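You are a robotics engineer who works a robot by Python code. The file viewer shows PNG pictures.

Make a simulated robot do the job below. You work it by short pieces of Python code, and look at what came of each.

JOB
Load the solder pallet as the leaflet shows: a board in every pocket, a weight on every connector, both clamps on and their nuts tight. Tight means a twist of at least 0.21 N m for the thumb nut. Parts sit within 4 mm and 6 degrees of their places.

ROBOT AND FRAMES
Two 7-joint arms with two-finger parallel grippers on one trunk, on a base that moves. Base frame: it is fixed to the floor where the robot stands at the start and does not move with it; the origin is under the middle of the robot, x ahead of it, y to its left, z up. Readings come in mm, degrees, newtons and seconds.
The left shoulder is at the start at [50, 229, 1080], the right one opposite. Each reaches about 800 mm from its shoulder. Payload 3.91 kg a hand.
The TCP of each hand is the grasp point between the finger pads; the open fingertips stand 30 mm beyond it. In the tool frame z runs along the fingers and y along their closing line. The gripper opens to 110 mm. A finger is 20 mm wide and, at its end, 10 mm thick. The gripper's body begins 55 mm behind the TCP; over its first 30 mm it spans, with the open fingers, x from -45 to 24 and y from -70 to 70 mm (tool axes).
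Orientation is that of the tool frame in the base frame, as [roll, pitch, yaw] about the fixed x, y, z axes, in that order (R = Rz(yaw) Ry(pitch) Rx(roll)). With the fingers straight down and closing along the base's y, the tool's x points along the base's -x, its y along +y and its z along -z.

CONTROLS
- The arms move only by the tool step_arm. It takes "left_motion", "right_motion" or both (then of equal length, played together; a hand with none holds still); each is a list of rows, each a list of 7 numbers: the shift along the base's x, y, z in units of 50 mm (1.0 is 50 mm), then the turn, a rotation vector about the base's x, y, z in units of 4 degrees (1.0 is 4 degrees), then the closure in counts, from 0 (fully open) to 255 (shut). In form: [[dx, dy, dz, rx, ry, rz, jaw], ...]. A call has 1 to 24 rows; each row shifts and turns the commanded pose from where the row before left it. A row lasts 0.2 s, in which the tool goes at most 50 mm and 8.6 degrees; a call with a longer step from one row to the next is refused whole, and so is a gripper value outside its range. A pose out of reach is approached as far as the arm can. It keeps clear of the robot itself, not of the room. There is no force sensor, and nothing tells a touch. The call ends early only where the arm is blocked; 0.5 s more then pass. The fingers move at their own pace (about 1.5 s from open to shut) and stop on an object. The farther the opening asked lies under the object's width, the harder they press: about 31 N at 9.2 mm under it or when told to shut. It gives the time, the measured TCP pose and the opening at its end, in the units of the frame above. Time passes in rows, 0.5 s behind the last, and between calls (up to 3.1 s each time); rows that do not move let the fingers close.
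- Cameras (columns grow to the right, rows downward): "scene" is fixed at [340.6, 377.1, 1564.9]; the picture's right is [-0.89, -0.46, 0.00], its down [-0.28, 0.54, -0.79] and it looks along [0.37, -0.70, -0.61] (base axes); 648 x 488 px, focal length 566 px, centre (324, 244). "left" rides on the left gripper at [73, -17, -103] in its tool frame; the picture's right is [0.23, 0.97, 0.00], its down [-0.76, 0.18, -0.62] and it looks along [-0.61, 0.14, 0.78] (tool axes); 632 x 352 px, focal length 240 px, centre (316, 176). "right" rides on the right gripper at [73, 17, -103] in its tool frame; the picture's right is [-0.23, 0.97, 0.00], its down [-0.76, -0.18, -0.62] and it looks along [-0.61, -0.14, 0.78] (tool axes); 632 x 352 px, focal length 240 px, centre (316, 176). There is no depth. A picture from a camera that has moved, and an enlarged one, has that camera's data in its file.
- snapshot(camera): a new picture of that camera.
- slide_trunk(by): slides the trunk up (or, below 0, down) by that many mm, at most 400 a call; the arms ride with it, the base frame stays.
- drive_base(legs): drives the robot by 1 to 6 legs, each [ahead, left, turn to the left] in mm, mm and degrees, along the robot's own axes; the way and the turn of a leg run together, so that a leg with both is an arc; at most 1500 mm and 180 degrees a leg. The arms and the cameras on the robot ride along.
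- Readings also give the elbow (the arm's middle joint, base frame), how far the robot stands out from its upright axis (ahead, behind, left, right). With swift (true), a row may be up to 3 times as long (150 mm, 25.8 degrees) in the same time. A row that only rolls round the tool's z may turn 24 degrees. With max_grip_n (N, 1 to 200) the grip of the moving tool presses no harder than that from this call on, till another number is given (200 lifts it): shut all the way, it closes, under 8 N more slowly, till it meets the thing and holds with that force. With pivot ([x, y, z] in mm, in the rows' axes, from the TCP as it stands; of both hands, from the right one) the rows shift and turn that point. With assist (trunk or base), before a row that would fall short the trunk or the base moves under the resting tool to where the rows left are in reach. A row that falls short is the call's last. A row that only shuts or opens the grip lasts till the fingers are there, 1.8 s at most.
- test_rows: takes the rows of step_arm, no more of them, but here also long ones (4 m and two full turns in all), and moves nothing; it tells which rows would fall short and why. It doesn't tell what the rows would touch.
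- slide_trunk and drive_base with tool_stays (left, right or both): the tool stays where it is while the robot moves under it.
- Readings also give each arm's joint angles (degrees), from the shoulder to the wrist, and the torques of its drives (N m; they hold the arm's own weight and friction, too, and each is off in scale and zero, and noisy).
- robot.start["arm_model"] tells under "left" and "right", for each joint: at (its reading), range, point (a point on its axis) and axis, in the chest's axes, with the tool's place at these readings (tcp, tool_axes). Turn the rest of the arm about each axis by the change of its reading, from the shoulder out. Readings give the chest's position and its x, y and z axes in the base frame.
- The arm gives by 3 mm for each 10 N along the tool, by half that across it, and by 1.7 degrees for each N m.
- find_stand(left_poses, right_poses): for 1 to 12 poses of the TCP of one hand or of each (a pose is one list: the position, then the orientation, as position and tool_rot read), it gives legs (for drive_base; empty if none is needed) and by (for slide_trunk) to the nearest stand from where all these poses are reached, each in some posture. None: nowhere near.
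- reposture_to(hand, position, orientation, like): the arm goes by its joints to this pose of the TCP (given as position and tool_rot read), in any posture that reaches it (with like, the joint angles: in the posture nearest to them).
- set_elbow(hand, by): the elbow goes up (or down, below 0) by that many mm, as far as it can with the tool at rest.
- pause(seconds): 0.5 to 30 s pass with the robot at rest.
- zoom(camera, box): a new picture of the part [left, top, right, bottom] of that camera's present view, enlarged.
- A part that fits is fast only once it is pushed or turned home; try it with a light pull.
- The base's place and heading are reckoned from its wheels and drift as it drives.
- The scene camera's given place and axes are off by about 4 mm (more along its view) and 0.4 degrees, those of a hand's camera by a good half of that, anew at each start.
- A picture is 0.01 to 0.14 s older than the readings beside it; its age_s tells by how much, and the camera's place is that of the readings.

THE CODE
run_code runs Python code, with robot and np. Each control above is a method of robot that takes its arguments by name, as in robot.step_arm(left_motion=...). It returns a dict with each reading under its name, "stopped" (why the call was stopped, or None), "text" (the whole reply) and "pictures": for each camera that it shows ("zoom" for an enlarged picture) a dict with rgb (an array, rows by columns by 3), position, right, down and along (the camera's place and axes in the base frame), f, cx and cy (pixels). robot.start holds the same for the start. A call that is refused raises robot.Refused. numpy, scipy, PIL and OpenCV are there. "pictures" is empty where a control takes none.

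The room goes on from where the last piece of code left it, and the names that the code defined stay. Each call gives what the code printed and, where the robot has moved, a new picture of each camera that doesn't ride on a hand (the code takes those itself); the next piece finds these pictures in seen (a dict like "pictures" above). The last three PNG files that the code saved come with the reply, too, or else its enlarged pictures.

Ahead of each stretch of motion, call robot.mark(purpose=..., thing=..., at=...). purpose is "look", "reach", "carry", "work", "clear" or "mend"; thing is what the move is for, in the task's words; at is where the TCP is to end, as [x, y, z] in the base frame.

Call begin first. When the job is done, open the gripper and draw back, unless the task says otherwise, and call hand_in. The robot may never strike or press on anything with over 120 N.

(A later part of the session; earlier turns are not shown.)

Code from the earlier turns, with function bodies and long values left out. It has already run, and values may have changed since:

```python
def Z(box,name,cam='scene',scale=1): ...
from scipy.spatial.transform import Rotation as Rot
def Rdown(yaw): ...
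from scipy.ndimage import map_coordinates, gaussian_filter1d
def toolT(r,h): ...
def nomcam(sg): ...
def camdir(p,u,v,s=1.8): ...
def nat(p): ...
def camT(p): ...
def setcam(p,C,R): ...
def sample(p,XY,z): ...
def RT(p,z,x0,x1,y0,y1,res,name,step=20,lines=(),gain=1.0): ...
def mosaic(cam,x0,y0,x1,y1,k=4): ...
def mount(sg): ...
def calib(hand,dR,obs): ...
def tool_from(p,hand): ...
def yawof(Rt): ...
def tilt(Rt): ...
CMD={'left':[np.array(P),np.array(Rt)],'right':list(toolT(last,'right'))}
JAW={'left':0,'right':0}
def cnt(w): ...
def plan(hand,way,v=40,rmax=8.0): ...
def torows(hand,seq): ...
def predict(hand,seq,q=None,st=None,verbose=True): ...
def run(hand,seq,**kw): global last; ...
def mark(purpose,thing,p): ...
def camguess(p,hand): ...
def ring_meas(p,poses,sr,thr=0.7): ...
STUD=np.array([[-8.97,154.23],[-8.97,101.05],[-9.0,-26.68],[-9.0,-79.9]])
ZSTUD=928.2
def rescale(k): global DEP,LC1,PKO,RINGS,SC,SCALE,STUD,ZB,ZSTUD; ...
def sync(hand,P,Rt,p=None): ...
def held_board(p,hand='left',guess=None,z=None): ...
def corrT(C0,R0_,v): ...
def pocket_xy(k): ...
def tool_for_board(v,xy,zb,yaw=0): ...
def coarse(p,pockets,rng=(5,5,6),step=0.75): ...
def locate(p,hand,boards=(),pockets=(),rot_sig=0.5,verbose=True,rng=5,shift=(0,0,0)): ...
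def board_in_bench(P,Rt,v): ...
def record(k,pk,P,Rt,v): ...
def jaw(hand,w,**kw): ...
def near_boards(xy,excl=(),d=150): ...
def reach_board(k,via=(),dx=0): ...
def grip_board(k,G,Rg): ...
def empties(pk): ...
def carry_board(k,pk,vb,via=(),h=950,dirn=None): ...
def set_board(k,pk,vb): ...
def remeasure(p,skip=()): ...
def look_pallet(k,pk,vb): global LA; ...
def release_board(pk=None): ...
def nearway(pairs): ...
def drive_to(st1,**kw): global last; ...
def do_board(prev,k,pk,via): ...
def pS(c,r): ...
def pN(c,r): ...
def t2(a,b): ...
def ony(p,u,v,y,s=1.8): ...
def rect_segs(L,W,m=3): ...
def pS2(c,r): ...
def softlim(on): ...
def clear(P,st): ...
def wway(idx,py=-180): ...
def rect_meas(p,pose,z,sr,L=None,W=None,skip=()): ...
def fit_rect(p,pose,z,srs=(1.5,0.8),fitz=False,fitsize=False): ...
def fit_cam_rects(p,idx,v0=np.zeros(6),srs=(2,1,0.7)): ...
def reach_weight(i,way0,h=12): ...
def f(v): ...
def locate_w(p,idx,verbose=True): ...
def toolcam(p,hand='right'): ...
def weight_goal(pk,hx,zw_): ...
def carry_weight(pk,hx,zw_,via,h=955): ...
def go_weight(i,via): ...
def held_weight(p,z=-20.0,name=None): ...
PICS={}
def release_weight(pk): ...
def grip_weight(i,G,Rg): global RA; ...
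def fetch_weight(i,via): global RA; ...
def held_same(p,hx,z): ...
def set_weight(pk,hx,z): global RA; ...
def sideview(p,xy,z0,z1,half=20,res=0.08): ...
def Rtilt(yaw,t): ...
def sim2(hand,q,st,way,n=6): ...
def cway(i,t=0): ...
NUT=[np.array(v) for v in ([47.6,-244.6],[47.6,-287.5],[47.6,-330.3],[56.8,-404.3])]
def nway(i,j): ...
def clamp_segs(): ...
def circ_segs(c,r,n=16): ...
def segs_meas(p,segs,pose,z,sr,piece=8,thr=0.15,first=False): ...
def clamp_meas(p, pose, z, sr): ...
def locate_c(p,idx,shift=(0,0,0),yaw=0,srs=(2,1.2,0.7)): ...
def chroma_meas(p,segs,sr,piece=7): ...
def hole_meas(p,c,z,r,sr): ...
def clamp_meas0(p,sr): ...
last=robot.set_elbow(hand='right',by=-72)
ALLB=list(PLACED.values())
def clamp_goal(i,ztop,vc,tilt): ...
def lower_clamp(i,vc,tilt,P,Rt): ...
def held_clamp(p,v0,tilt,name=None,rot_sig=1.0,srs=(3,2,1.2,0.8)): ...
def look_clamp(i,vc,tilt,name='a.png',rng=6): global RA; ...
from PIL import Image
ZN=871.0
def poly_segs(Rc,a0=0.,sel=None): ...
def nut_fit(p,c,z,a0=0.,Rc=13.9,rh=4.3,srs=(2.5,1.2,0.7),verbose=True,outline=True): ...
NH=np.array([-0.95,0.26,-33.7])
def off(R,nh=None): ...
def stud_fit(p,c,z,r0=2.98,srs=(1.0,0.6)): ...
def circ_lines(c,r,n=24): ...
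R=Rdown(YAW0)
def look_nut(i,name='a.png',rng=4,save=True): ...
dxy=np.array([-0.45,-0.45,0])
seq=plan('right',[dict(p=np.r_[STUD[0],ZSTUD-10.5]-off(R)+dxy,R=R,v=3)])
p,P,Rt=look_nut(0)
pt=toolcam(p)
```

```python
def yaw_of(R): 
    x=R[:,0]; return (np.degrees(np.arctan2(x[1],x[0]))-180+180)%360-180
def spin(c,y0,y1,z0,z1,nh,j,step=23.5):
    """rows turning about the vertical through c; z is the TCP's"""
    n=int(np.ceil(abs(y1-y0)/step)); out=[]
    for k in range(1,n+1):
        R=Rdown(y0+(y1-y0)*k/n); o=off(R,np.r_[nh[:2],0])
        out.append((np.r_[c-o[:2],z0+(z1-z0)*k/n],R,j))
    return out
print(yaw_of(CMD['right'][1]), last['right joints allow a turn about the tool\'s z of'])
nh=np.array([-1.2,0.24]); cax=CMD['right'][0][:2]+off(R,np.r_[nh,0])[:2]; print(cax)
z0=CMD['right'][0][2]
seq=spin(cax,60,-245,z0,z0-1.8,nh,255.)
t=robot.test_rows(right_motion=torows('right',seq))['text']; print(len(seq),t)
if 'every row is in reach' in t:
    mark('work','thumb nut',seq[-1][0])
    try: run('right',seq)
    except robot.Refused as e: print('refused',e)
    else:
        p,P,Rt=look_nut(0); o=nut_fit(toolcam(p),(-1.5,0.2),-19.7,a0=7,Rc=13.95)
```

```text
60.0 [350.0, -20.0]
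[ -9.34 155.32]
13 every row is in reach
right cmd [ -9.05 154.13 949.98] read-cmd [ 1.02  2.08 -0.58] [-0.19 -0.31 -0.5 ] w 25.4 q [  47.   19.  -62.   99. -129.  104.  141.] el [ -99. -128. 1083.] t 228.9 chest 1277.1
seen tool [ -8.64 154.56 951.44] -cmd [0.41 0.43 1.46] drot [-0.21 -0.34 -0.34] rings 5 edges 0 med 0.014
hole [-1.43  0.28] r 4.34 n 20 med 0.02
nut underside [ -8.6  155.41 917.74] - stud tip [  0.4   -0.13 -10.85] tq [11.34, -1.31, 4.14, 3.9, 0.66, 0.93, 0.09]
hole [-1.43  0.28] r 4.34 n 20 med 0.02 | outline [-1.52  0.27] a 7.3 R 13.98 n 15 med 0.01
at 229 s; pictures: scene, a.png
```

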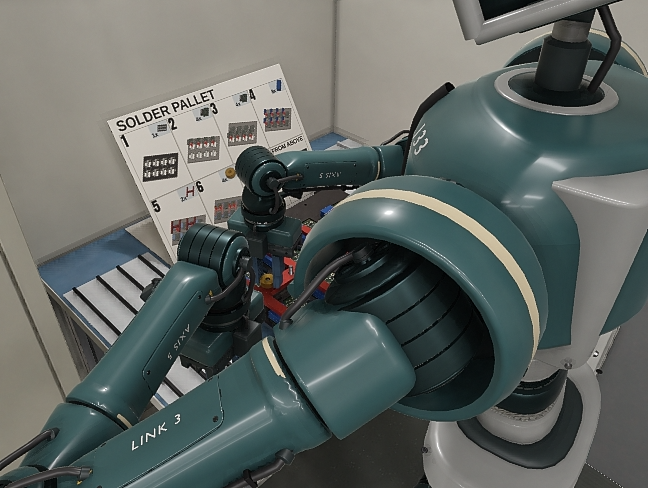

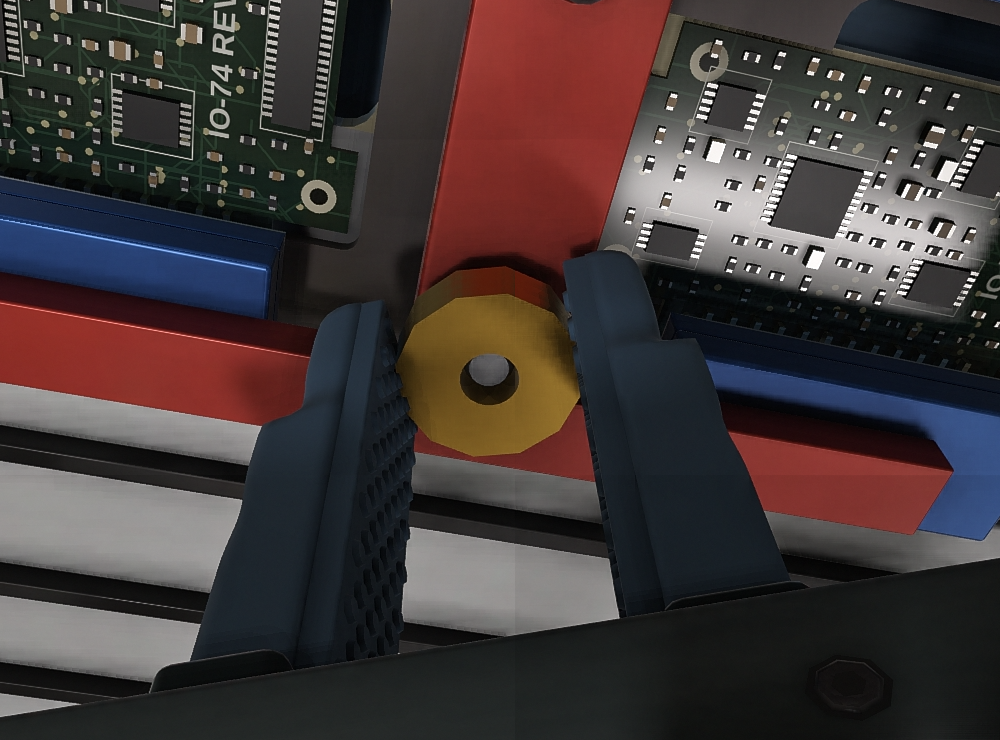

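```python
def nut_top(p,i,zg,verbose=True):
    o=nut_fit(p,STUD[i],zg,outline=False,verbose=False); C=camT(p)[0]
    d=o['c']-C[:2]; s=(STUD[i]-C[:2])@d/(d@d); z=C[2]+(zg-C[2])*s
    side=np.cross(d/np.linalg.norm(d),o['c']-STUD[i])
    if verbose: print('nut top z %.2f (hole r %.3f, side %.2f) underside above clamp %.2f'%(z,o['r']*s,side,z-14-914.4))
    return z
zt=nut_top(p,0,932)
def regrip(cax,y0,y1,z,w=35,close=True):
    P0,R0_=CMD['right']
    seq=[(P0,R0_,cnt(w))]; s=spin(cax,y0,y1,P0[2],z,np.array([0,0.25]),cnt(w),step=23.7); seq+=s
    if close: seq.append((s[-1][0],s[-1][1],255.))
    run('right',seq)
def stroke(cax,y0,y1,step=23.7,dz=0.):
    z=CMD['right'][0][2]
    run('right',spin(cax,y0,y1,z,z+1.25*(y1-y0)/360+dz,np.array([0,0.25]),255.,step=step))
    print('   torques',last['right_joint torques'])
cax=np.array([-9.4,155.2])
regrip(cax,-245,70,zt+19.5); print(last['right_joint torques'])
p1,P,Rt=look_nut(0,'b.png'); nut_top(p1,0,zt); o=nut_fit(toolcam(p1),(0,0.2),zt-P[2],a0=7,Rc=13.95)
stroke(cax,70,-255)
p,P,Rt=look_nut(0); zt=nut_top(p,0,zt-1.1); o=nut_fit(toolcam(p),(0,0.2),zt-P[2],a0=7,Rc=13.95)
```

```text
nut top z 932.27 (hole r 4.314, side -0.23) underside above clamp 3.87
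right cmd [ -9.63 155.29 951.77] read-cmd [-0.44  0.43 -0.96] [-0.22 -0.02 -0.3 ] w 25.7 q [  78.   24. -100.   99. -104.   78. -162.] el [ -41. -132. 1214.] t 233.5 chest 1277.1
[13.69, -1.3, 6.12, 1.07, 0.21, 0.0, 0.01]
seen tool [ -9.31 154.85 953.44] -cmd [ 0.33 -0.44  1.67] drot [-0.07  0.1   0.04] rings 6 edges 0 med 0.021
hole [0.03 0.07] r 4.27 n 20 med 0.01
nut underside [ -8.79 155.61 919.74] - stud tip [ 0.21  0.07 -8.85] tq [13.69, -1.3, 6.12, 1.07, 0.21, 0.0, 0.01]
nut top z 932.35 (hole r 4.320, side -0.15) underside above clamp 3.95
hole [-0.82  0.23] r 4.33 n 20 med 0.01 | outline [-0.97  0.22] a 7.1 R 14.03 n 15 med 0.07
right cmd [ -9.64 155.14 950.64] read-cmd [0.89 2.11 1.37] [-0.24 -0.27 -0.5 ] w 25.3 q [  47.   19.  -62.   99. -130.  104.  150.] el [ -99. -123. 1082.] t 237.0 chest 1277.2
   torques [10.39, -1.78, 3.82, 3.35, 0.8, 0.41, 0.09]
seen tool [ -9.08 155.3  951.85] -cmd [0.57 0.16 1.22] drot [-0.35 -0.29 -0.29] rings 7 edges 0 med 0.019
hole [0.09 0.14] r 4.26 n 20 med 0.03
nut underside [ -8.89 156.08 918.15] - stud tip [  0.11   0.54 -10.43] tq [10.39, -1.78, 3.82, 3.35, 0.8, 0.41, 0.09]
nut top z 931.42 (hole r 4.279, side -0.15) underside above clamp 3.02
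hole [-0.34  0.21] r 4.28 n 20 med 0.03 | outline [-0.34  0.18] a -0.9 R 14.05 n 15 med 0.06
at 237 s; pictures: scene, b.png, a.png
```

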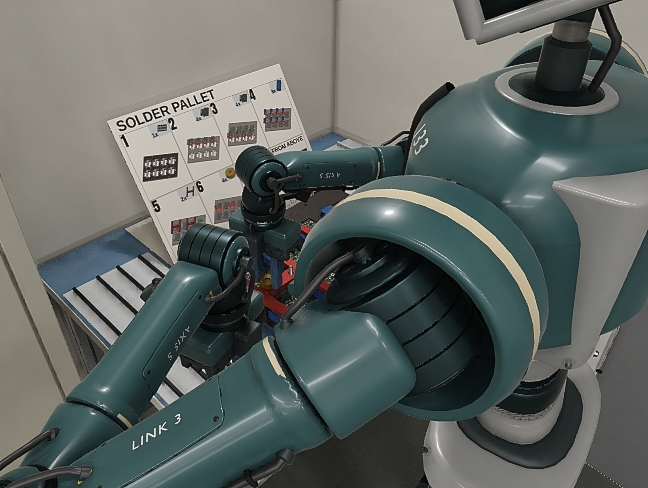

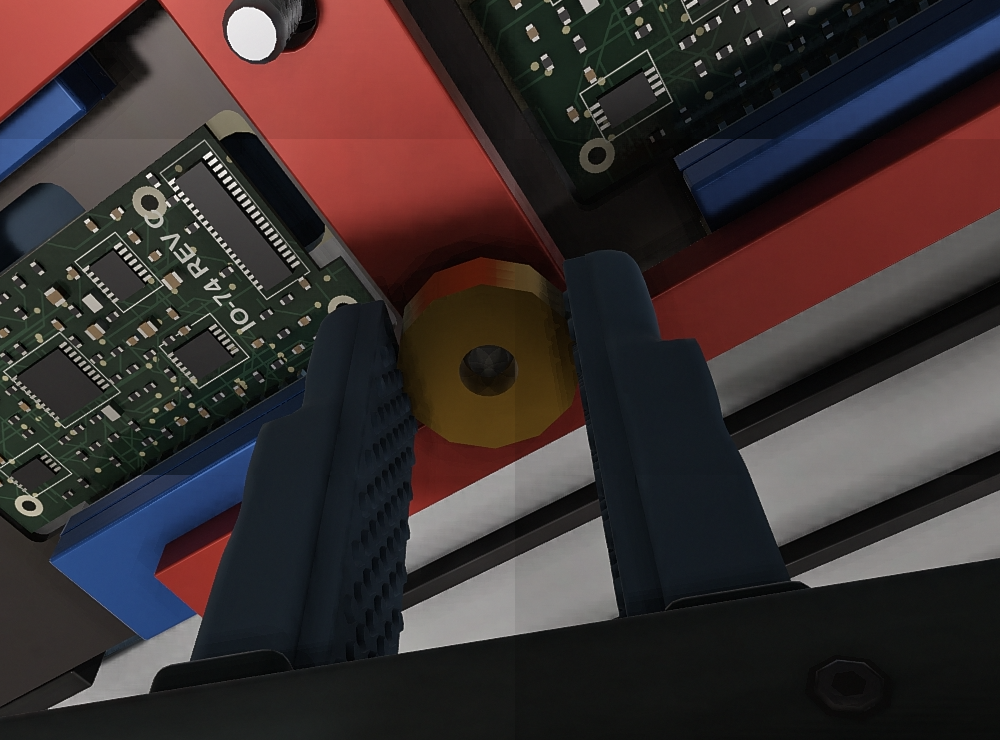

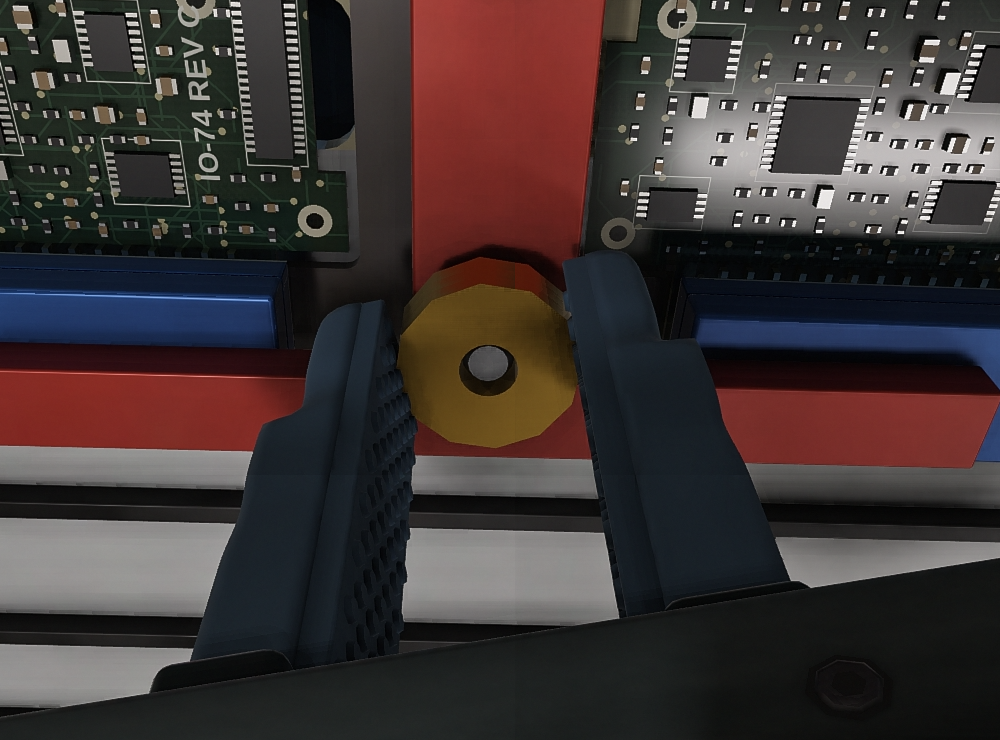

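```python
def nut_angle(p,z):
    pt=toolcam(p); o=nut_fit(pt,(0,0.2),z,outline=False,verbose=False); c=o['c']; C=camT(pt)[0]
    A=np.radians(np.r_[np.arange(118,243,1.5)]); rs=np.arange(12.3,15.2,0.03); out=[]
    for a in A:
        XY=c+rs[:,None]*np.array([np.cos(a),np.sin(a)]); v,ok=sample(pt,XY[None],z); v=np.log(v[0]+12)
        g=np.linalg.norm(gaussian_filter1d(v,3,axis=0,order=1),axis=1); out.append(rs[np.argmax(g)])
    out=np.array(out); best=[]
    for a0 in np.arange(0,30,0.25):
        m=np.cos(np.pi/12)/np.cos((A-np.radians(a0))%(np.pi/6)-np.pi/12); k=np.median(out/m)
        best.append((np.minimum(abs(out-k*m),0.2).mean(),a0,k))
    e,a0,k=min(best); print('nut at',c,'angle %.1f R %.2f err %.3f'%(a0,k,e)); return a0
nut_angle(p1,932.35-953.44); nut_angle(p,931.42-951.85)
cax=np.array([-9.45,155.45])
for k in range(2):
    regrip(cax,-255,60,zt+19.0); print('   gripped, torques',last['right_joint torques'])
    stroke(cax,60,-255)
    p=mosaic('right',20,0,632,235); p,P,Rt=locate(p,'right',boards=ALLB,rng=4)
    zt=nut_top(p,0,zt-1.1); nut_angle(p,zt-P[2])
    if zt-14-914.4<1.3: break
Image.fromarray(p['rgb'][200:940,800:1800]).save('a.png')
```

```text
nut at [-0.77  0.22] angle 21.8 R 14.00 err 0.036
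nut at [-0.33  0.21] angle 22.5 R 13.95 err 0.047
right cmd [ -9.67 155.57 950.42] read-cmd [-0.75  0.25  0.69] [ 0.01  0.22 -0.1 ] w 25.5 q [  77.   24. -100.   98. -104.   77. -152.] el [ -43. -135. 1212.] t 241.5 chest 1277.8
   gripped, torques [13.51, -1.16, 6.1, 1.22, 0.17, 0.11, 0.12]
right cmd [ -9.69 155.39 949.32] read-cmd [0.53 1.12 0.08] [-0.14 -0.24 -0.4 ] w 25.3 q [  47.   19.  -63.   99. -129.  104.  150.] el [-100. -124. 1082.] t 244.7 chest 1276.9
   torques [10.87, -1.33, 3.6, 3.45, 0.45, 0.53, 0.09]
seen tool [ -9.17 155.66 950.48] -cmd [0.52 0.27 1.16] drot [-0.23 -0.29 -0.17] rings 7 edges 0 med 0.02
nut top z 930.30 (hole r 4.263, side -0.16) underside above clamp 1.90
nut at [0.09 0.22] angle 7.2 R 13.94 err 0.051
right cmd [ -9.67 155.57 949.3 ] read-cmd [ 0.16  1.04 -0.3 ] [ 0.01  0.22 -0.1 ] w 25.3 q [  77.   24. -100.   98. -104.   77. -152.] el [ -41. -134. 1210.] t 249.3 chest 1276.8
   gripped, torques [13.66, -0.99, 6.08, 1.43, 0.04, 0.05, 0.12]
right cmd [ -9.69 155.39 948.21] read-cmd [-0.15  0.61 -0.31] [-0.14 -0.24 -0.5 ] w 25.3 q [  47.   19.  -63.   98. -129.  103.  150.] el [-100. -125. 1085.] t 252.5 chest 1277.4
   torques [10.21, -0.99, 3.68, 3.5, 0.48, 0.9, 0.17]
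seen tool [ -9.17 155.82 948.85] -cmd [0.52 0.43 0.64] drot [-0.27 -0.19 -0.24] rings 7 edges 0 med 0.021
nut top z 929.24 (hole r 4.264, side -0.17) underside above clamp 0.84
nut at [0.23 0.22] angle 22.5 R 13.92 err 0.042
at 253 s; pictures: scene, a.png
```

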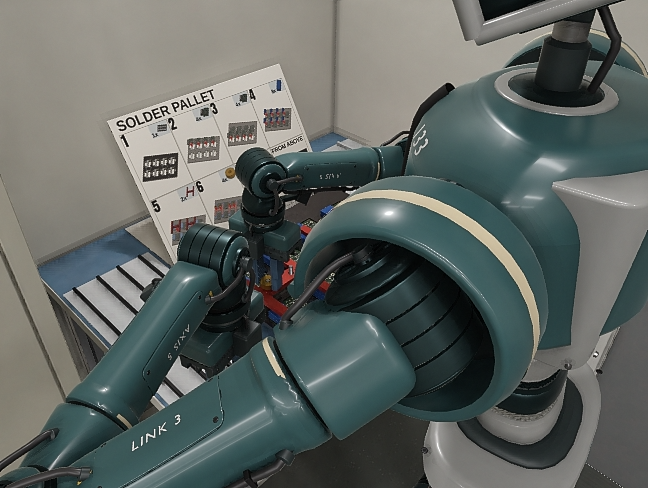

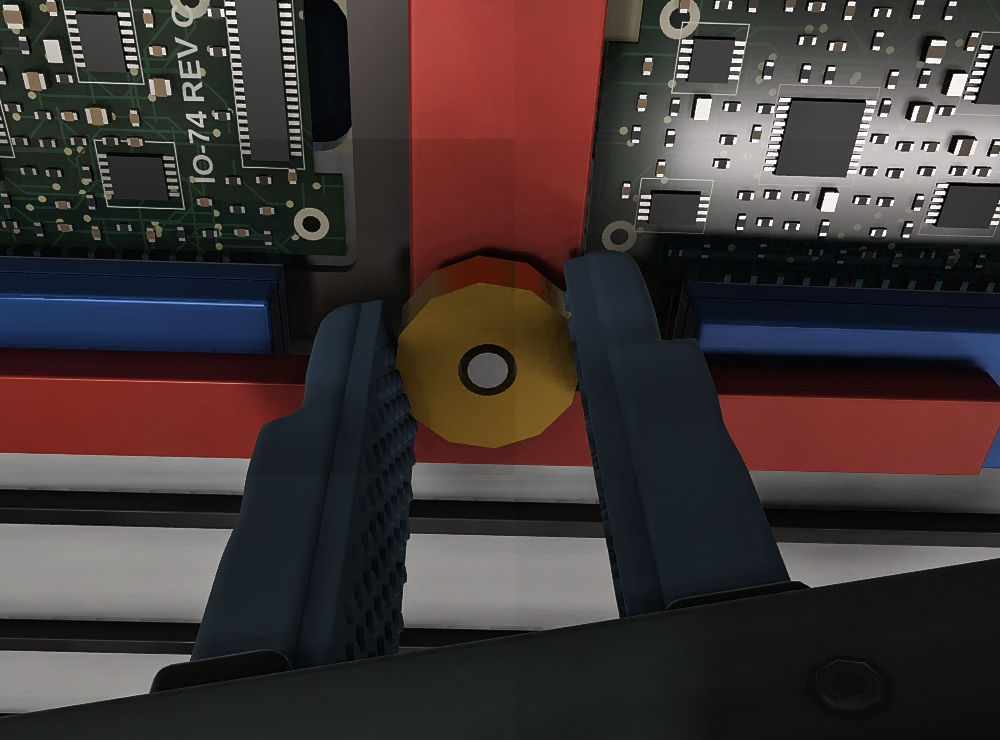

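```python
r=robot.snapshot(camera='right'); print(r.keys()); print(r['text'][:1500])
T7=[]
for k in range(8):
    r=robot.snapshot(camera='right'); T7.append(r.get('right_joint torques'))
print(T7)
pt=toolcam(p); o=nut_fit(pt,(0,0.2),zt-P[2],outline=False); stud_fit(pt,o['c'],zt-P[2])
Image.fromarray(p['rgb'][400:740,1100:1500]).save('a.png')
```

```text
dict_keys(['stopped', 'text', 'taken', 'pictures'])
taken
[None, None, None, None, None, None, None, None]
hole [0.23 0.22] r 4.27 n 20 med 0.02
stud [0.2 0.2] r 2.98 n 20 med 0.01
at 253 s; pictures: a.png
```

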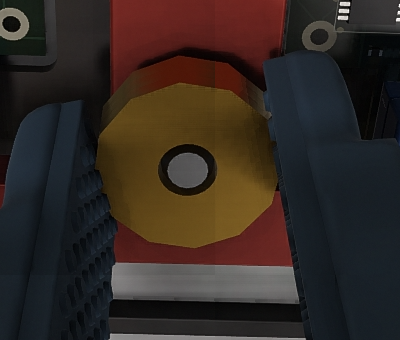

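```python
regrip(cax,-255,15,zt+19.0); print('   gripped, torques',last['right_joint torques'])
y=15; TL=[]
def turn(cax,y0,y1,step=12,**kw):
    global last
    z=CMD['right'][0][2]; seq=spin(cax,y0,y1,z,z+1.25*(y1-y0)/360,np.array([0,0.25]),255.,step=step)
    last=robot.step_arm(right_motion=torows('right',seq),**kw); CMD['right']=[seq[-1][0],seq[-1][1]]; JAW['right']=255.
    P,R=toolT(last,'right'); d=np.degrees(Rot.from_matrix(R@CMD['right'][1].T).as_rotvec())
    print('yaw',y1,'tq',last['right_joint torques'],'w',last['right_gripper_width'],'drot',d,'J7',last['right_joint angles'][6],'stop',last['stopped'])
    return last['right_joint torques'][6]
for k in range(8):
    t7=turn(cax,y,y-30,step=15); y-=30
    if abs(t7-0.11)>0.14 or last['stopped']: break
p=mosaic('right',20,0,632,235); p,P,Rt=locate(p,'right',boards=ALLB,rng=4)
zt=nut_top(p,0,zt-0.3); nut_angle(p,zt-P[2])
Image.fromarray(p['rgb'][200:940,800:1800]).save('a.png')
```

```text
right cmd [ -9.51 155.69 948.24] read-cmd [-1.08  1.44 -1.44] [ 0.07  0.12 -0.2 ] w 25.3 q [  74.   24.  -97.   98. -106.   79. -108.] el [ -41. -137. 1198.] t 256.9 chest 1277.4
   gripped, torques [13.66, -0.99, 5.96, 1.38, 0.06, 0.12, 0.1]
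yaw -15 tq [13.59, -0.44, 6.76, 1.32, -0.03, 0.15, 0.11] w 25.3 drot [ 0.15  0.17 -0.4 ] J7 -77.9 stop None
yaw -45 tq [13.13, 0.92, 5.72, 1.47, -0.03, 0.84, 0.14] w 25.3 drot [ 0.14 -0.   -0.6 ] J7 -48.4 stop None
yaw -75 tq [12.62, 0.87, 5.75, 2.14, 0.0, 0.84, 0.1] w 25.3 drot [ 0.41  0.01 -0.4 ] J7 -19.5 stop None
yaw -105 tq [12.24, 1.11, 5.08, 2.38, 0.29, 1.03, 0.12] w 25.3 drot [ 0.62 -0.38 -0.5 ] J7 9.7 stop None
yaw -135 tq [11.56, 0.03, 5.36, 2.7, 0.53, 1.02, 0.16] w 25.3 drot [ 0.42 -0.57 -0.4 ] J7 38.5 stop None
yaw -165 tq [11.79, -0.22, 4.8, 2.42, 0.42, 1.09, 0.2] w 25.3 drot [ 0.01 -0.41 -0.5 ] J7 67.3 stop None
yaw -195 tq [10.7, -1.14, 3.98, 3.1, 0.68, 0.79, 0.24] w 25.3 drot [-0.16 -0.58 -0.2 ] J7 95.4 stop None
yaw -225 tq [11.19, -0.15, 4.57, 2.26, 0.26, 0.84, 0.38] w 25.9 drot [-0.07 -0.21  0.  ] J7 123.0 stop None
seen tool [ -9.81 155.65 948.11] -cmd [-0.18  0.38  0.7 ] drot [ 0.14 -0.42  0.31] rings 4 edges 0 med 0.025
nut top z 928.28 (hole r 4.293, side -0.00) underside above clamp -0.12
nut at [0.59 0.35] angle 26.8 R 14.03 err 0.049
at 263 s; pictures: scene, a.png
```

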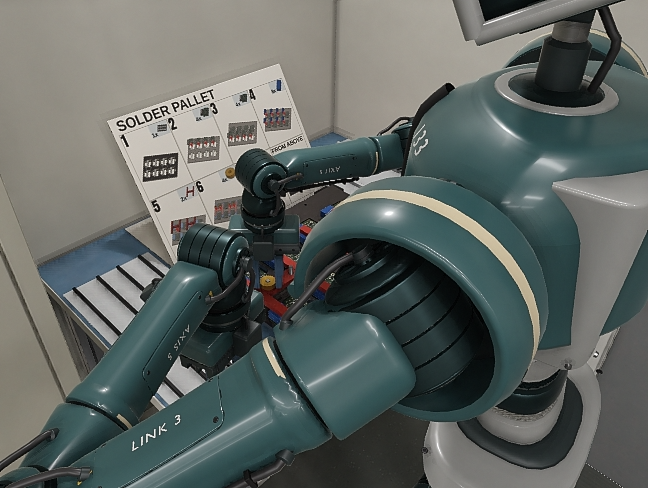

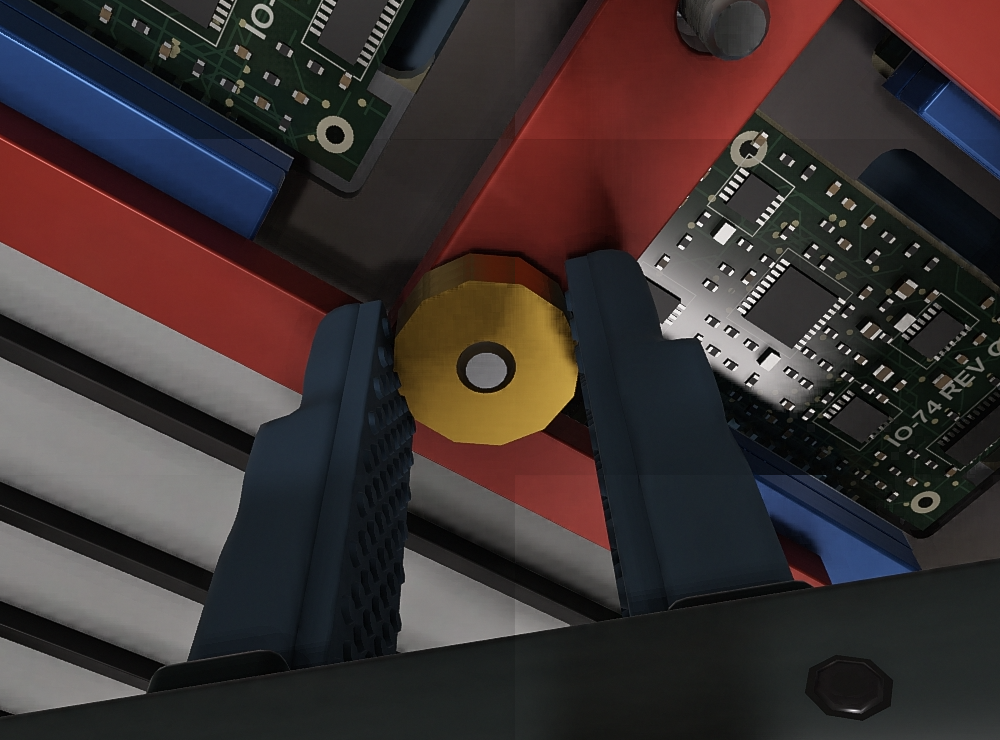

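```python
t7=turn(cax,y,y-15,step=8,max_grip_n=30); y-=15
r=robot.pause(seconds=0.5); print(r['right_joint torques'],r['right_gripper_width'])
p=mosaic('right',20,0,632,235); p,P,Rt=locate(p,'right',boards=ALLB,rng=4)
zt=nut_top(p,0,zt); nut_angle(p,zt-P[2])
Image.fromarray(p['rgb'][200:940,800:1800]).save('a.png')
```

```text
yaw -240 tq [10.68, -0.58, 5.08, 3.06, 0.01, 0.62, 0.51] w 25.5 drot [ 0.05 -0.09  0.2 ] J7 136.7 stop None
[10.9, -0.33, 3.97, 3.31, -0.03, 0.56, 0.48] 25.5
seen tool [ -9.36 156.2  947.6 ] -cmd [0.31 0.87 0.24] drot [ 0.02 -0.14  0.22] rings 6 edges 0 med 0.019
nut top z 928.23 (hole r 4.284, side -0.29) underside above clamp -0.17
nut at [0.79 0.22] angle 27.5 R 13.93 err 0.044
at 265 s; pictures: scene, a.png
```

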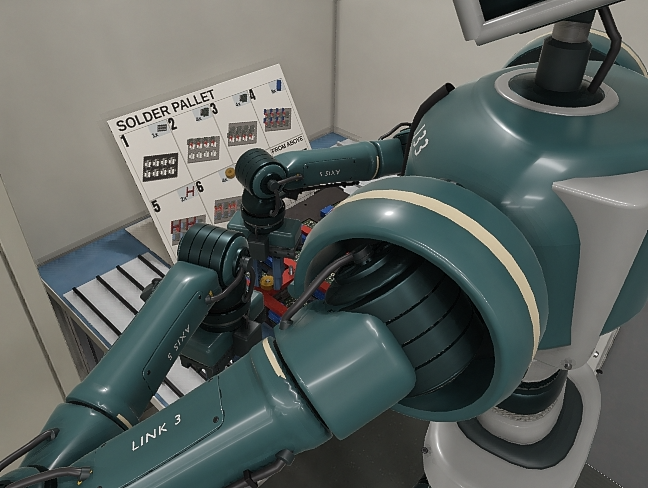

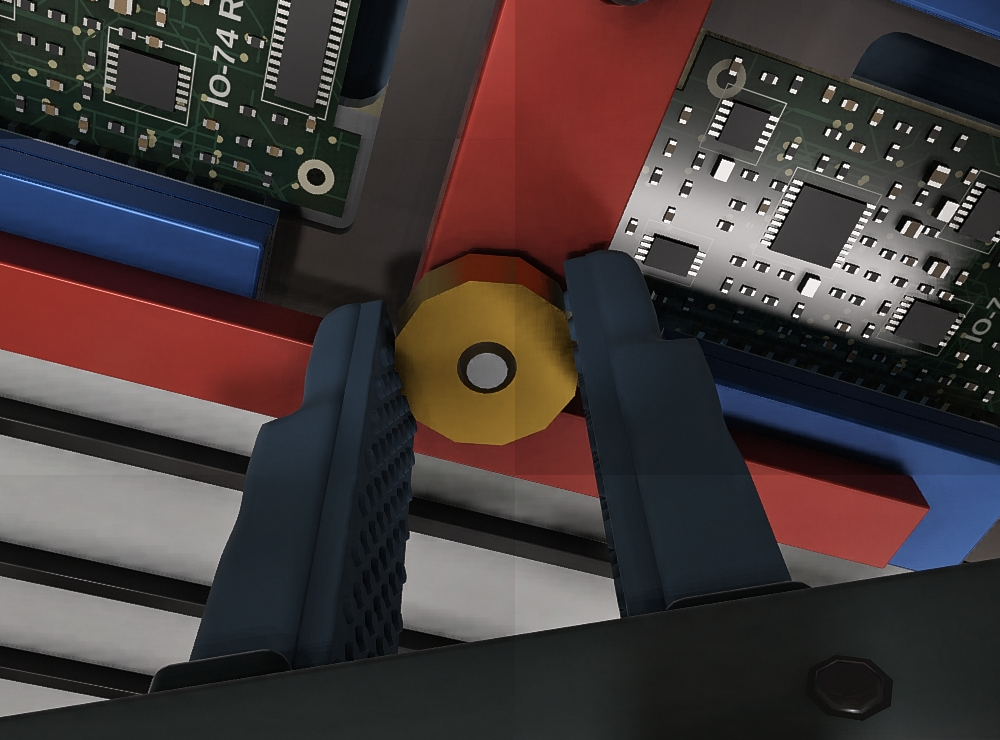

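```python
def protr(p,z):
    pt=toolcam(p); o=nut_fit(pt,(0.3,0.2),z,outline=False,verbose=False); c=stud_fit(pt,o['c'],z); d=(o['c'][0]-c[0])*(102.1-z)/(70.5-o['c'][0]); print('stud tip above nut top %.2f'%d); return d
protr(p,zt-P[2])
def go_nut(k,yaw,y_now,zh=930,dry=False):
    P0,R0_=CMD['right']; n=NUT[k]
    # yaw runs up from y_now (about -240) to the picking yaw
    f=lambda s:Rdown(y_now+(yaw-y_now)*s)
    mid=np.array([n[0]-12,max(n[1]+75,-200),982.])
    a=np.r_[P0[:2],980]
    way=[dict(p=a,R=f(0.0),w=37,v=18),dict(p=(a+mid)/2,R=f(0.45),v=45,r=18),dict(p=mid,R=f(0.9),v=45,r=18),dict(p=[n[0],n[1],zh],R=f(1),v=35,r=18)]
    seq=plan('right',way)
    softlim(True); q,w,e=predict('right',seq); softlim(False)
    t=robot.test_rows(right_motion=torows('right',seq))['text']; print(len(seq),t)
    return [(P0,R0_,cnt(37))]+seq, (w[1]>20 and 'every row is in reach' in t)
seq,ok=go_nut(1,-67.5,y); print(ok)
if ok:
    mark('clear','thumb nut',np.r_[CMD['right'][0][:2],980]); run('right',seq[:1])
    mark('reach','thumb nut',np.r_[NUT[1],890.5]); run('right',seq[1:])
    p=camguess(mosaic('right',20,0,632,235),'right'); PICS['n1h']=p
    Image.fromarray(p['rgb'][:940,400:2200]).save('a.png')
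    on=nut_fit(p,NUT[1],ZN); nut_fit(p,NUT[2],ZN)
```

```text
stud [0.29 0.29] r 3.00 n 20 med 0.01
stud tip above nut top 0.87
pred clear(cab,wall,tab) [284.  32.  91.] err 0.0 q [ 51.  79. -73.  88. -97.  68. -93.] elbow [-221. -362. 1233.]
14 every row is in reach
True
right cmd [ -9.67 155.32 947.36] read-cmd [-1.14 -0.66 -2.25] [-0.27  0.07 -0.2 ] w 36.6 q [  50.   21.  -67.   98. -126.  101.  137.] el [ -94. -128. 1093.] t 265.3 chest 1277.3
Traceback (most recent call last):
  File "code128", line 18, in <module>
    mark('reach','thumb nut',np.r_[NUT[1],890.5]); run('right',seq[1:])
                                                   ~~~^^^^^^^^^^^^^^^^^
  File "code39", line 41, in run
    last=robot.step_arm(**{hand+'_motion':torows(hand,part)},**kw)
Refused: row 3 steps farther than a row can; nothing moved
at 265 s; pictures: scene
```

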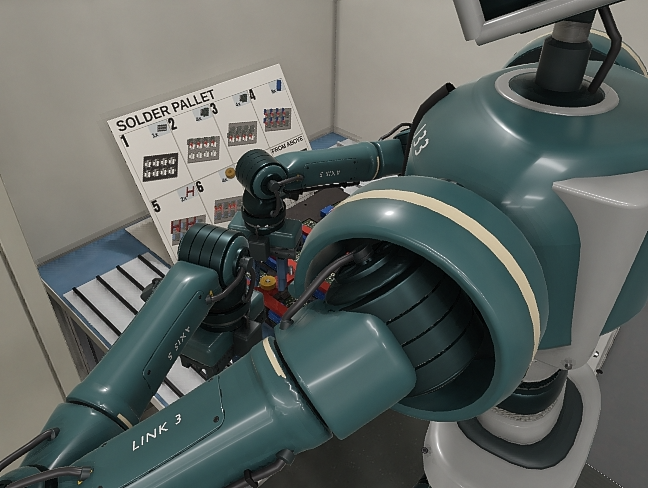

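```python
def go_nut(k,yaw,y_now,zh=930):
    P0,R0_=CMD['right']; n=NUT[k]
    f=lambda s:Rdown(y_now+(yaw-y_now)*s)
    mid=np.array([n[0]-12,max(n[1]+75,-200),982.])
    a=np.r_[P0[:2],980]
    way=[dict(p=a,R=f(0.08),w=37,v=18,r=8.4),dict(p=(a+mid)/2,R=f(0.45),v=45,r=8.4),dict(p=mid,R=f(0.82),v=45,r=8.4),dict(p=[n[0],n[1],zh],R=f(1),v=35,r=8.4)]
    seq=plan('right',way)
    softlim(True); q,w,e=predict('right',seq); softlim(False)
    t=robot.test_rows(right_motion=torows('right',seq))['text']; print(len(seq),t)
    return seq, (w[1]>20 and 'every row is in reach' in t)
seq,ok=go_nut(1,-67.5,y); print(ok)
if ok:
    mark('reach','thumb nut',np.r_[NUT[1],890.5]); run('right',seq)
    p=camguess(mosaic('right',20,0,632,235),'right'); PICS['n1h']=p
    Image.fromarray(p['rgb'][:940,400:2200]).save('a.png')
    on=nut_fit(p,NUT[1],ZN); nut_fit(p,NUT[2],ZN)
```

```text
pred clear(cab,wall,tab) [284.  32.  95.] err 0.0 q [ 50.  79. -71.  88. -97.  69. -93.] elbow [-222. -362. 1231.]
21 every row is in reach
True
right cmd [  47.6 -287.5  930. ] read-cmd [-1.61 -1.11 -1.8 ] [ 0.58 -0.09 -0.7 ] w 36.6 q [ 50.  79. -72.  88. -96.  68. -92.] el [-221. -367. 1233.] t 270.1 chest 1277.7
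hole [  47.72 -287.63] r 4.35 n 20 med 0.00 | outline [  47.73 -287.69] a 0.4 R 14.04 n 18 med 0.00
hole [  48.09 -331.02] r 4.34 n 20 med 0.01 | outline [  48.05 -331.1 ] a 0.5 R 14.01 n 18 med 0.03
at 270 s; pictures: scene, a.png
```

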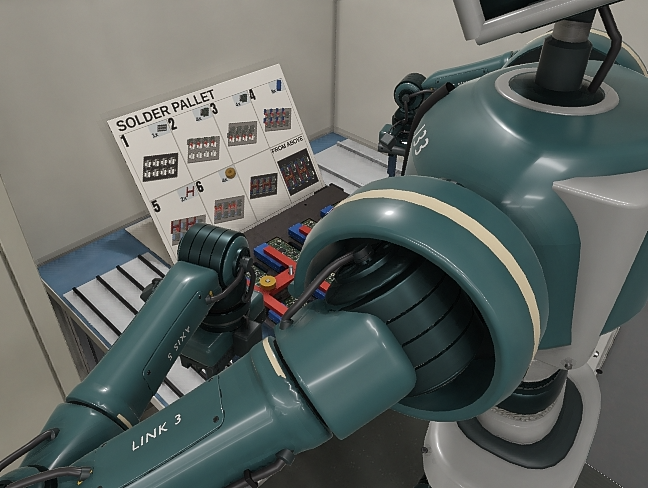

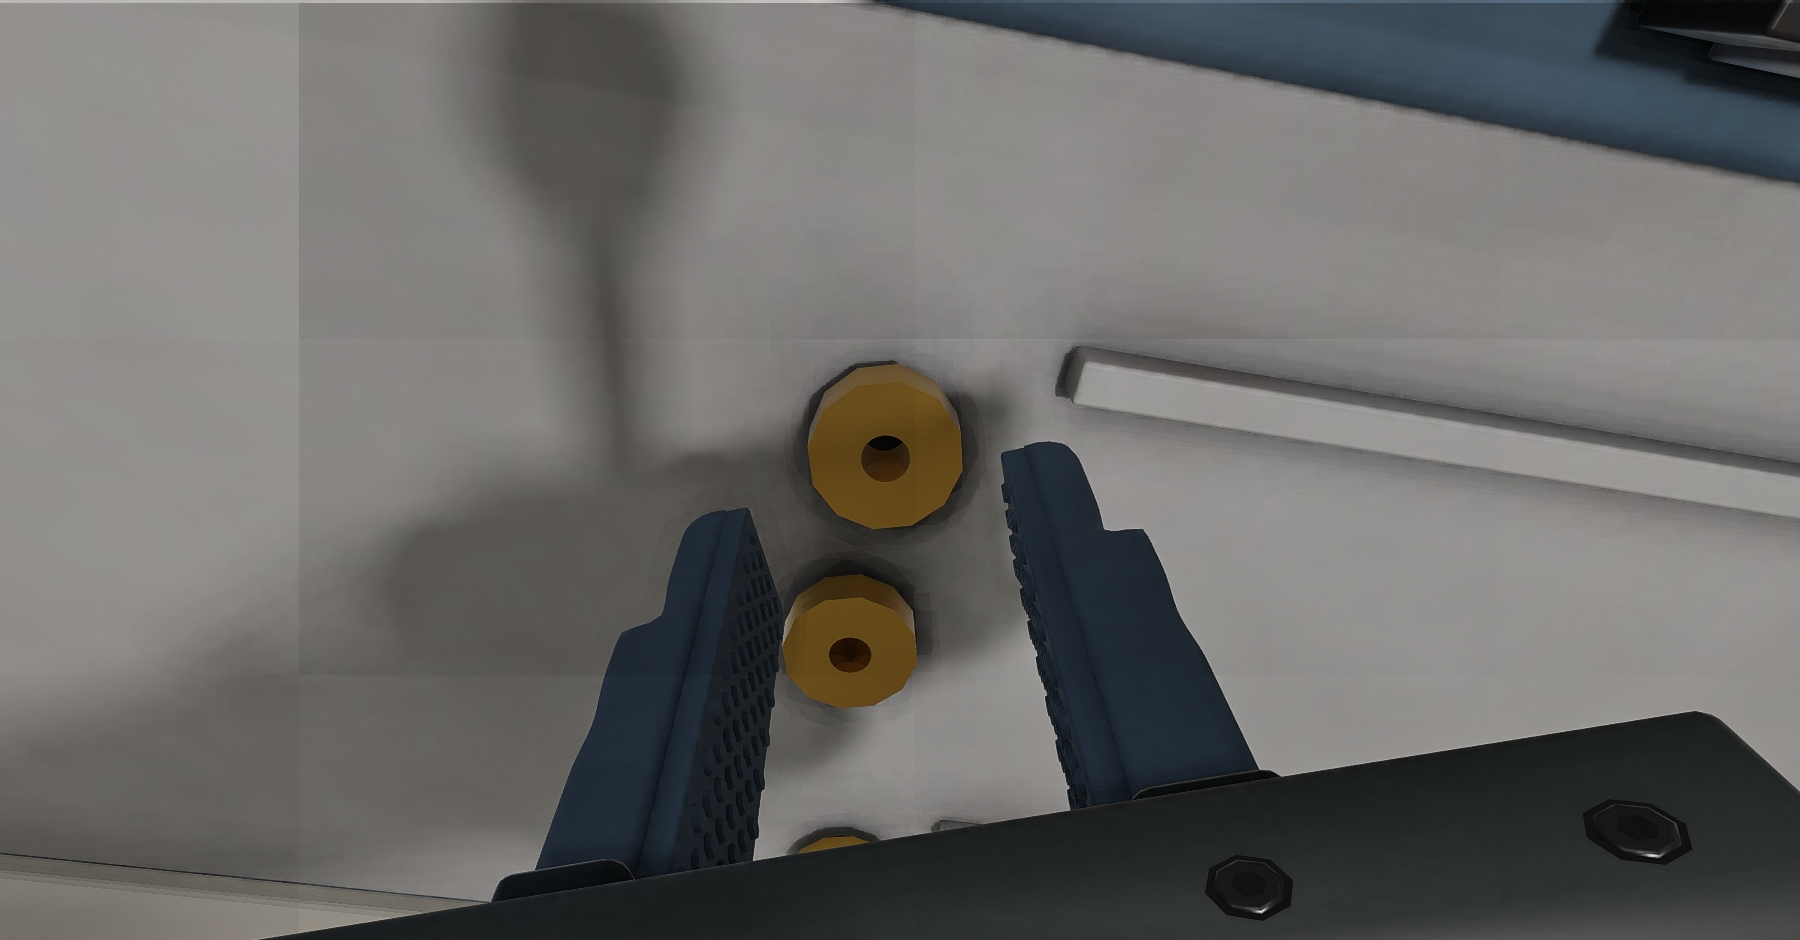

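```python
def grip_nut(c,yaw,bias=0.5):
    global NH
    u=np.array([np.cos(np.radians(yaw+180)),np.sin(np.radians(yaw+180))])
    seq=plan('right',[dict(p=np.r_[np.array(c)-bias*u,890.5],R=Rdown(yaw),v=20)]); seq.append((seq[-1][0],seq[-1][1],255.))
    run('right',seq,max_grip_n=20)
    p=mosaic('right',200,40,460,235); Image.fromarray(p['rgb'][200:940,800:1800]).save('a.png')
    pt=toolcam(p); o=nut_fit(pt,(0,0.2),-19.7,outline=False); nut_angle(p,-19.7)
    NH=np.r_[o['c'],-33.7]; return p
pg=grip_nut(on['c'],-67.2)
```

```text
right cmd [  47.92 -288.09  890.5 ] read-cmd [-2.18  0.34 -1.  ] [ 0.48 -0.12 -0.4 ] w 25.5 q [ 46.  76. -74.  84. -97.  63. -94.] el [-211. -358. 1215.] t 271.6 chest 1277.7
hole [0.46 0.37] r 4.38 n 20 med 0.01
nut at [0.46 0.37] angle 7.5 R 14.14 err 0.028
at 272 s; pictures: scene, a.png
```

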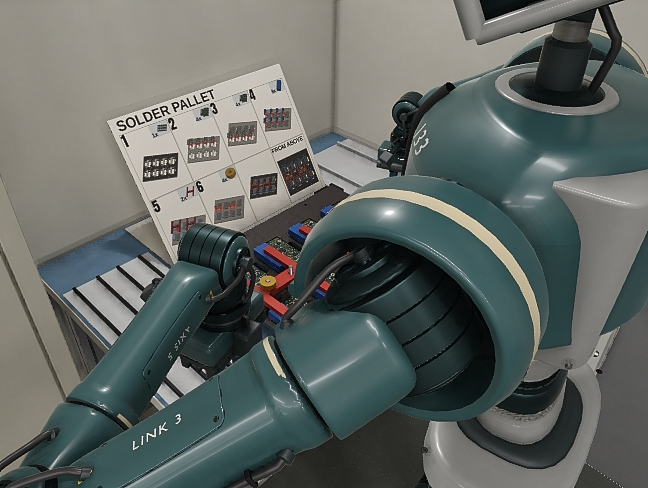

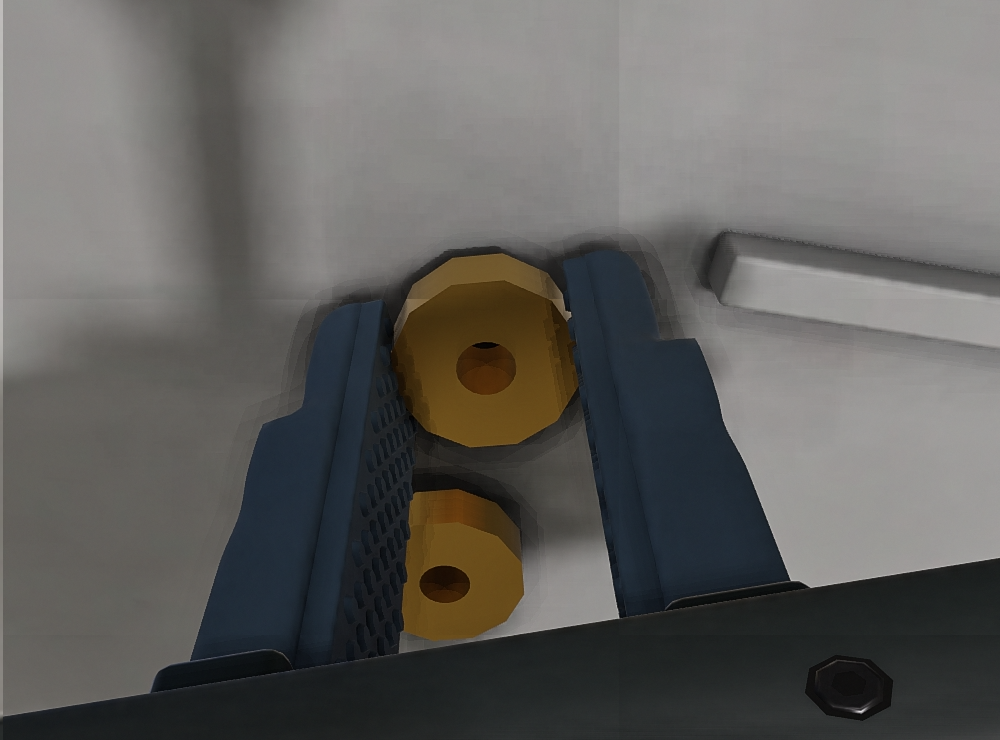

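```python
def held_nut(p,z=-19.7):
    global NH
    pt=toolcam(p); o=nut_fit(pt,(0,0.2),z,outline=False,verbose=False); C=camT(pt)[0]
    s1=(0.23-C[1])/(o['c'][1]-C[1]); s2=4.335/o['r']; s=(s1+s2)/2
    X=C+(np.r_[o['c'],z]-C)*s; NH=np.r_[X[:2],X[2]-14]; print('scales',round(s1,4),round(s2,4),'NH',NH)
held_nut(pg)
def carry_nut(i,y0,yaw0,h=8):
    P0=CMD['right'][0]; f=lambda s:Rdown(y0+(yaw0-y0)*s)
    tgt=np.r_[STUD[i],ZSTUD+h]-off(f(1)); pre=tgt+[4,-25,0]; pre[2]=980
    way=[dict(p=[P0[0],P0[1],925],R=f(0.04),v=30),dict(p=[35,max(P0[1]+60,-220),985],R=f(0.25),v=45,r=8.4),dict(p=pre,R=f(0.9),v=45,r=8.4),dict(p=tgt,R=f(1),v=20,r=8.4)]
    seq=plan('right',way); softlim(True); q,w,e=predict('right',seq); softlim(False)
    t=robot.test_rows(right_motion=torows('right',seq))['text']; print(len(seq),t)
    return seq,(w[1]>20 and 'every row is in reach' in t)
YAW0=50.
seq,ok=carry_nut(1,-67.2,YAW0)
if ok:
    mark('carry','thumb nut',np.r_[STUD[1],ZSTUD-9.5-NH[2]]); run('right',seq)
    p,P,Rt=look_nut(1,rng=6); held_nut(p)
```

```text
scales 0.9897 0.9907 NH [  1.14   0.24 -32.51]
pred clear(cab,wall,tab) [336.  31. 117.] err 0.0 q [  64.   35.  -81.  107. -112.   91. -149.] elbow [ -73. -191. 1164.]
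15 every row is in reach
right cmd [ -8.45 102.94 969.09] read-cmd [-1.26 -0.15 -0.69] [-0.08  0.06 -0.3 ] w 25.4 q [  64.   34.  -81.  107. -112.   90. -148.] el [ -70. -191. 1164.] t 275.1 chest 1277.7
seen tool [ -8.35 102.59 969.26] -cmd [ 0.1  -0.35  0.17] drot [-0.14 -0.14 -0.14] rings 9 edges 0 med 0.03
hole [1.15 0.25] r 4.31 n 20 med 0.03
nut underside [ -8.83 101.48 936.75] - stud tip [ 0.17 -0.43  8.17] tq [11.85, -0.02, 6.1, 2.48, -0.06, -0.07, 0.13]
scales 0.9886 0.9965 NH [  0.98   0.28 -32.79]
at 275 s; pictures: scene, a.png
```

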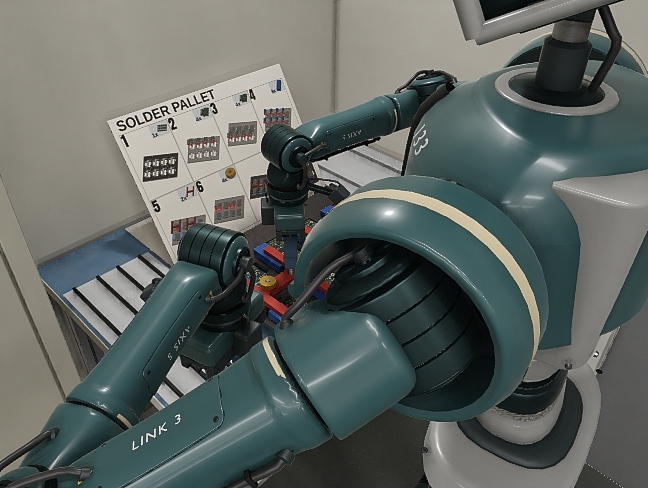

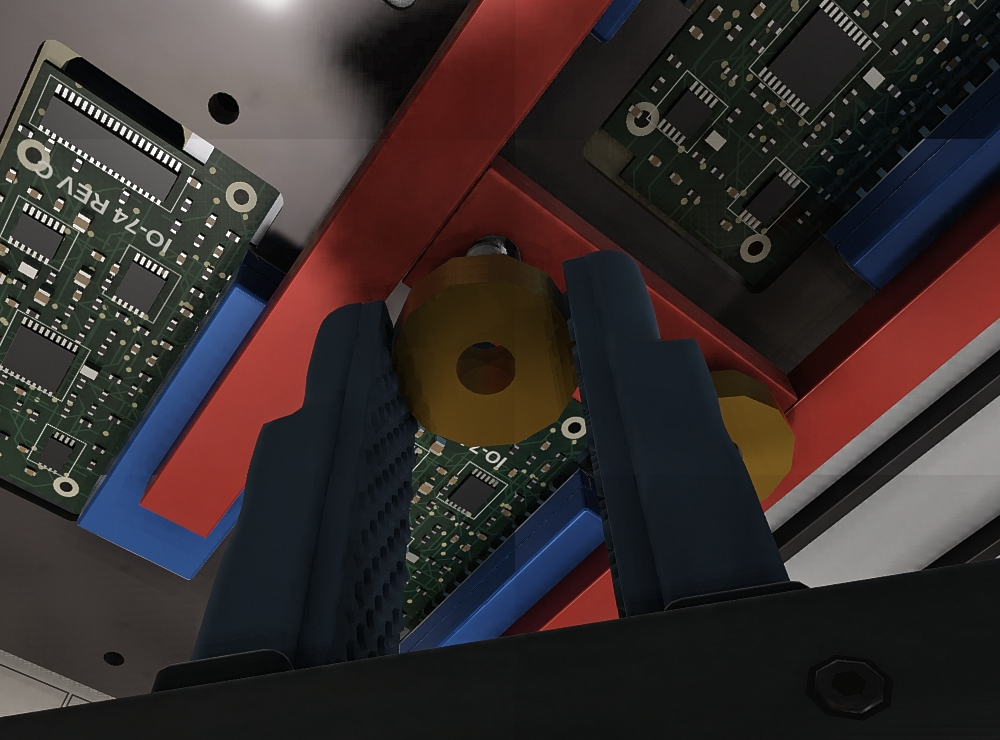

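```python
NH=np.array([1.1,0.25,-32.55])
def put_on(i,P,Rt,yaw0,depth=10.3):
    sync('right',P,Rt); R=Rdown(yaw0)
    run('right',plan('right',[dict(p=np.r_[STUD[i],ZSTUD+2]-off(R),R=R,v=5),dict(p=np.r_[STUD[i],ZSTUD-depth]-off(R),R=R,v=4)]))
    return look_nut(i)
p,P,Rt=put_on(1,P,Rt,YAW0); zt=nut_top(p,1,933); nut_angle(p,zt-P[2])
```

```text
right cmd [ -8.48 102.91 950.83] read-cmd [-1.51  0.52 -0.03] [ 0.27  0.16 -0.5 ] w 25.5 q [  63.   34.  -82.  105. -114.   88. -149.] el [ -76. -187. 1156.] t 276.3 chest 1277.7
seen tool [ -8.34 102.94 951.43] -cmd [0.15 0.03 0.6 ] drot [ 0.26  0.15 -0.33] rings 9 edges 0 med 0.023
hole [1.11 0.22] r 4.30 n 20 med 0.02
nut underside [ -8.94 102.09 918.88] - stud tip [ 0.06  0.18 -9.71] tq [11.0, -0.5, 4.3, 1.81, 0.09, -0.26, 0.02]
nut top z 933.10 (hole r 4.309, side 0.08) underside above clamp 4.70
nut at [1.23 0.2 ] angle 7.8 R 13.95 err 0.130
at 276 s; pictures: scene, a.png
```

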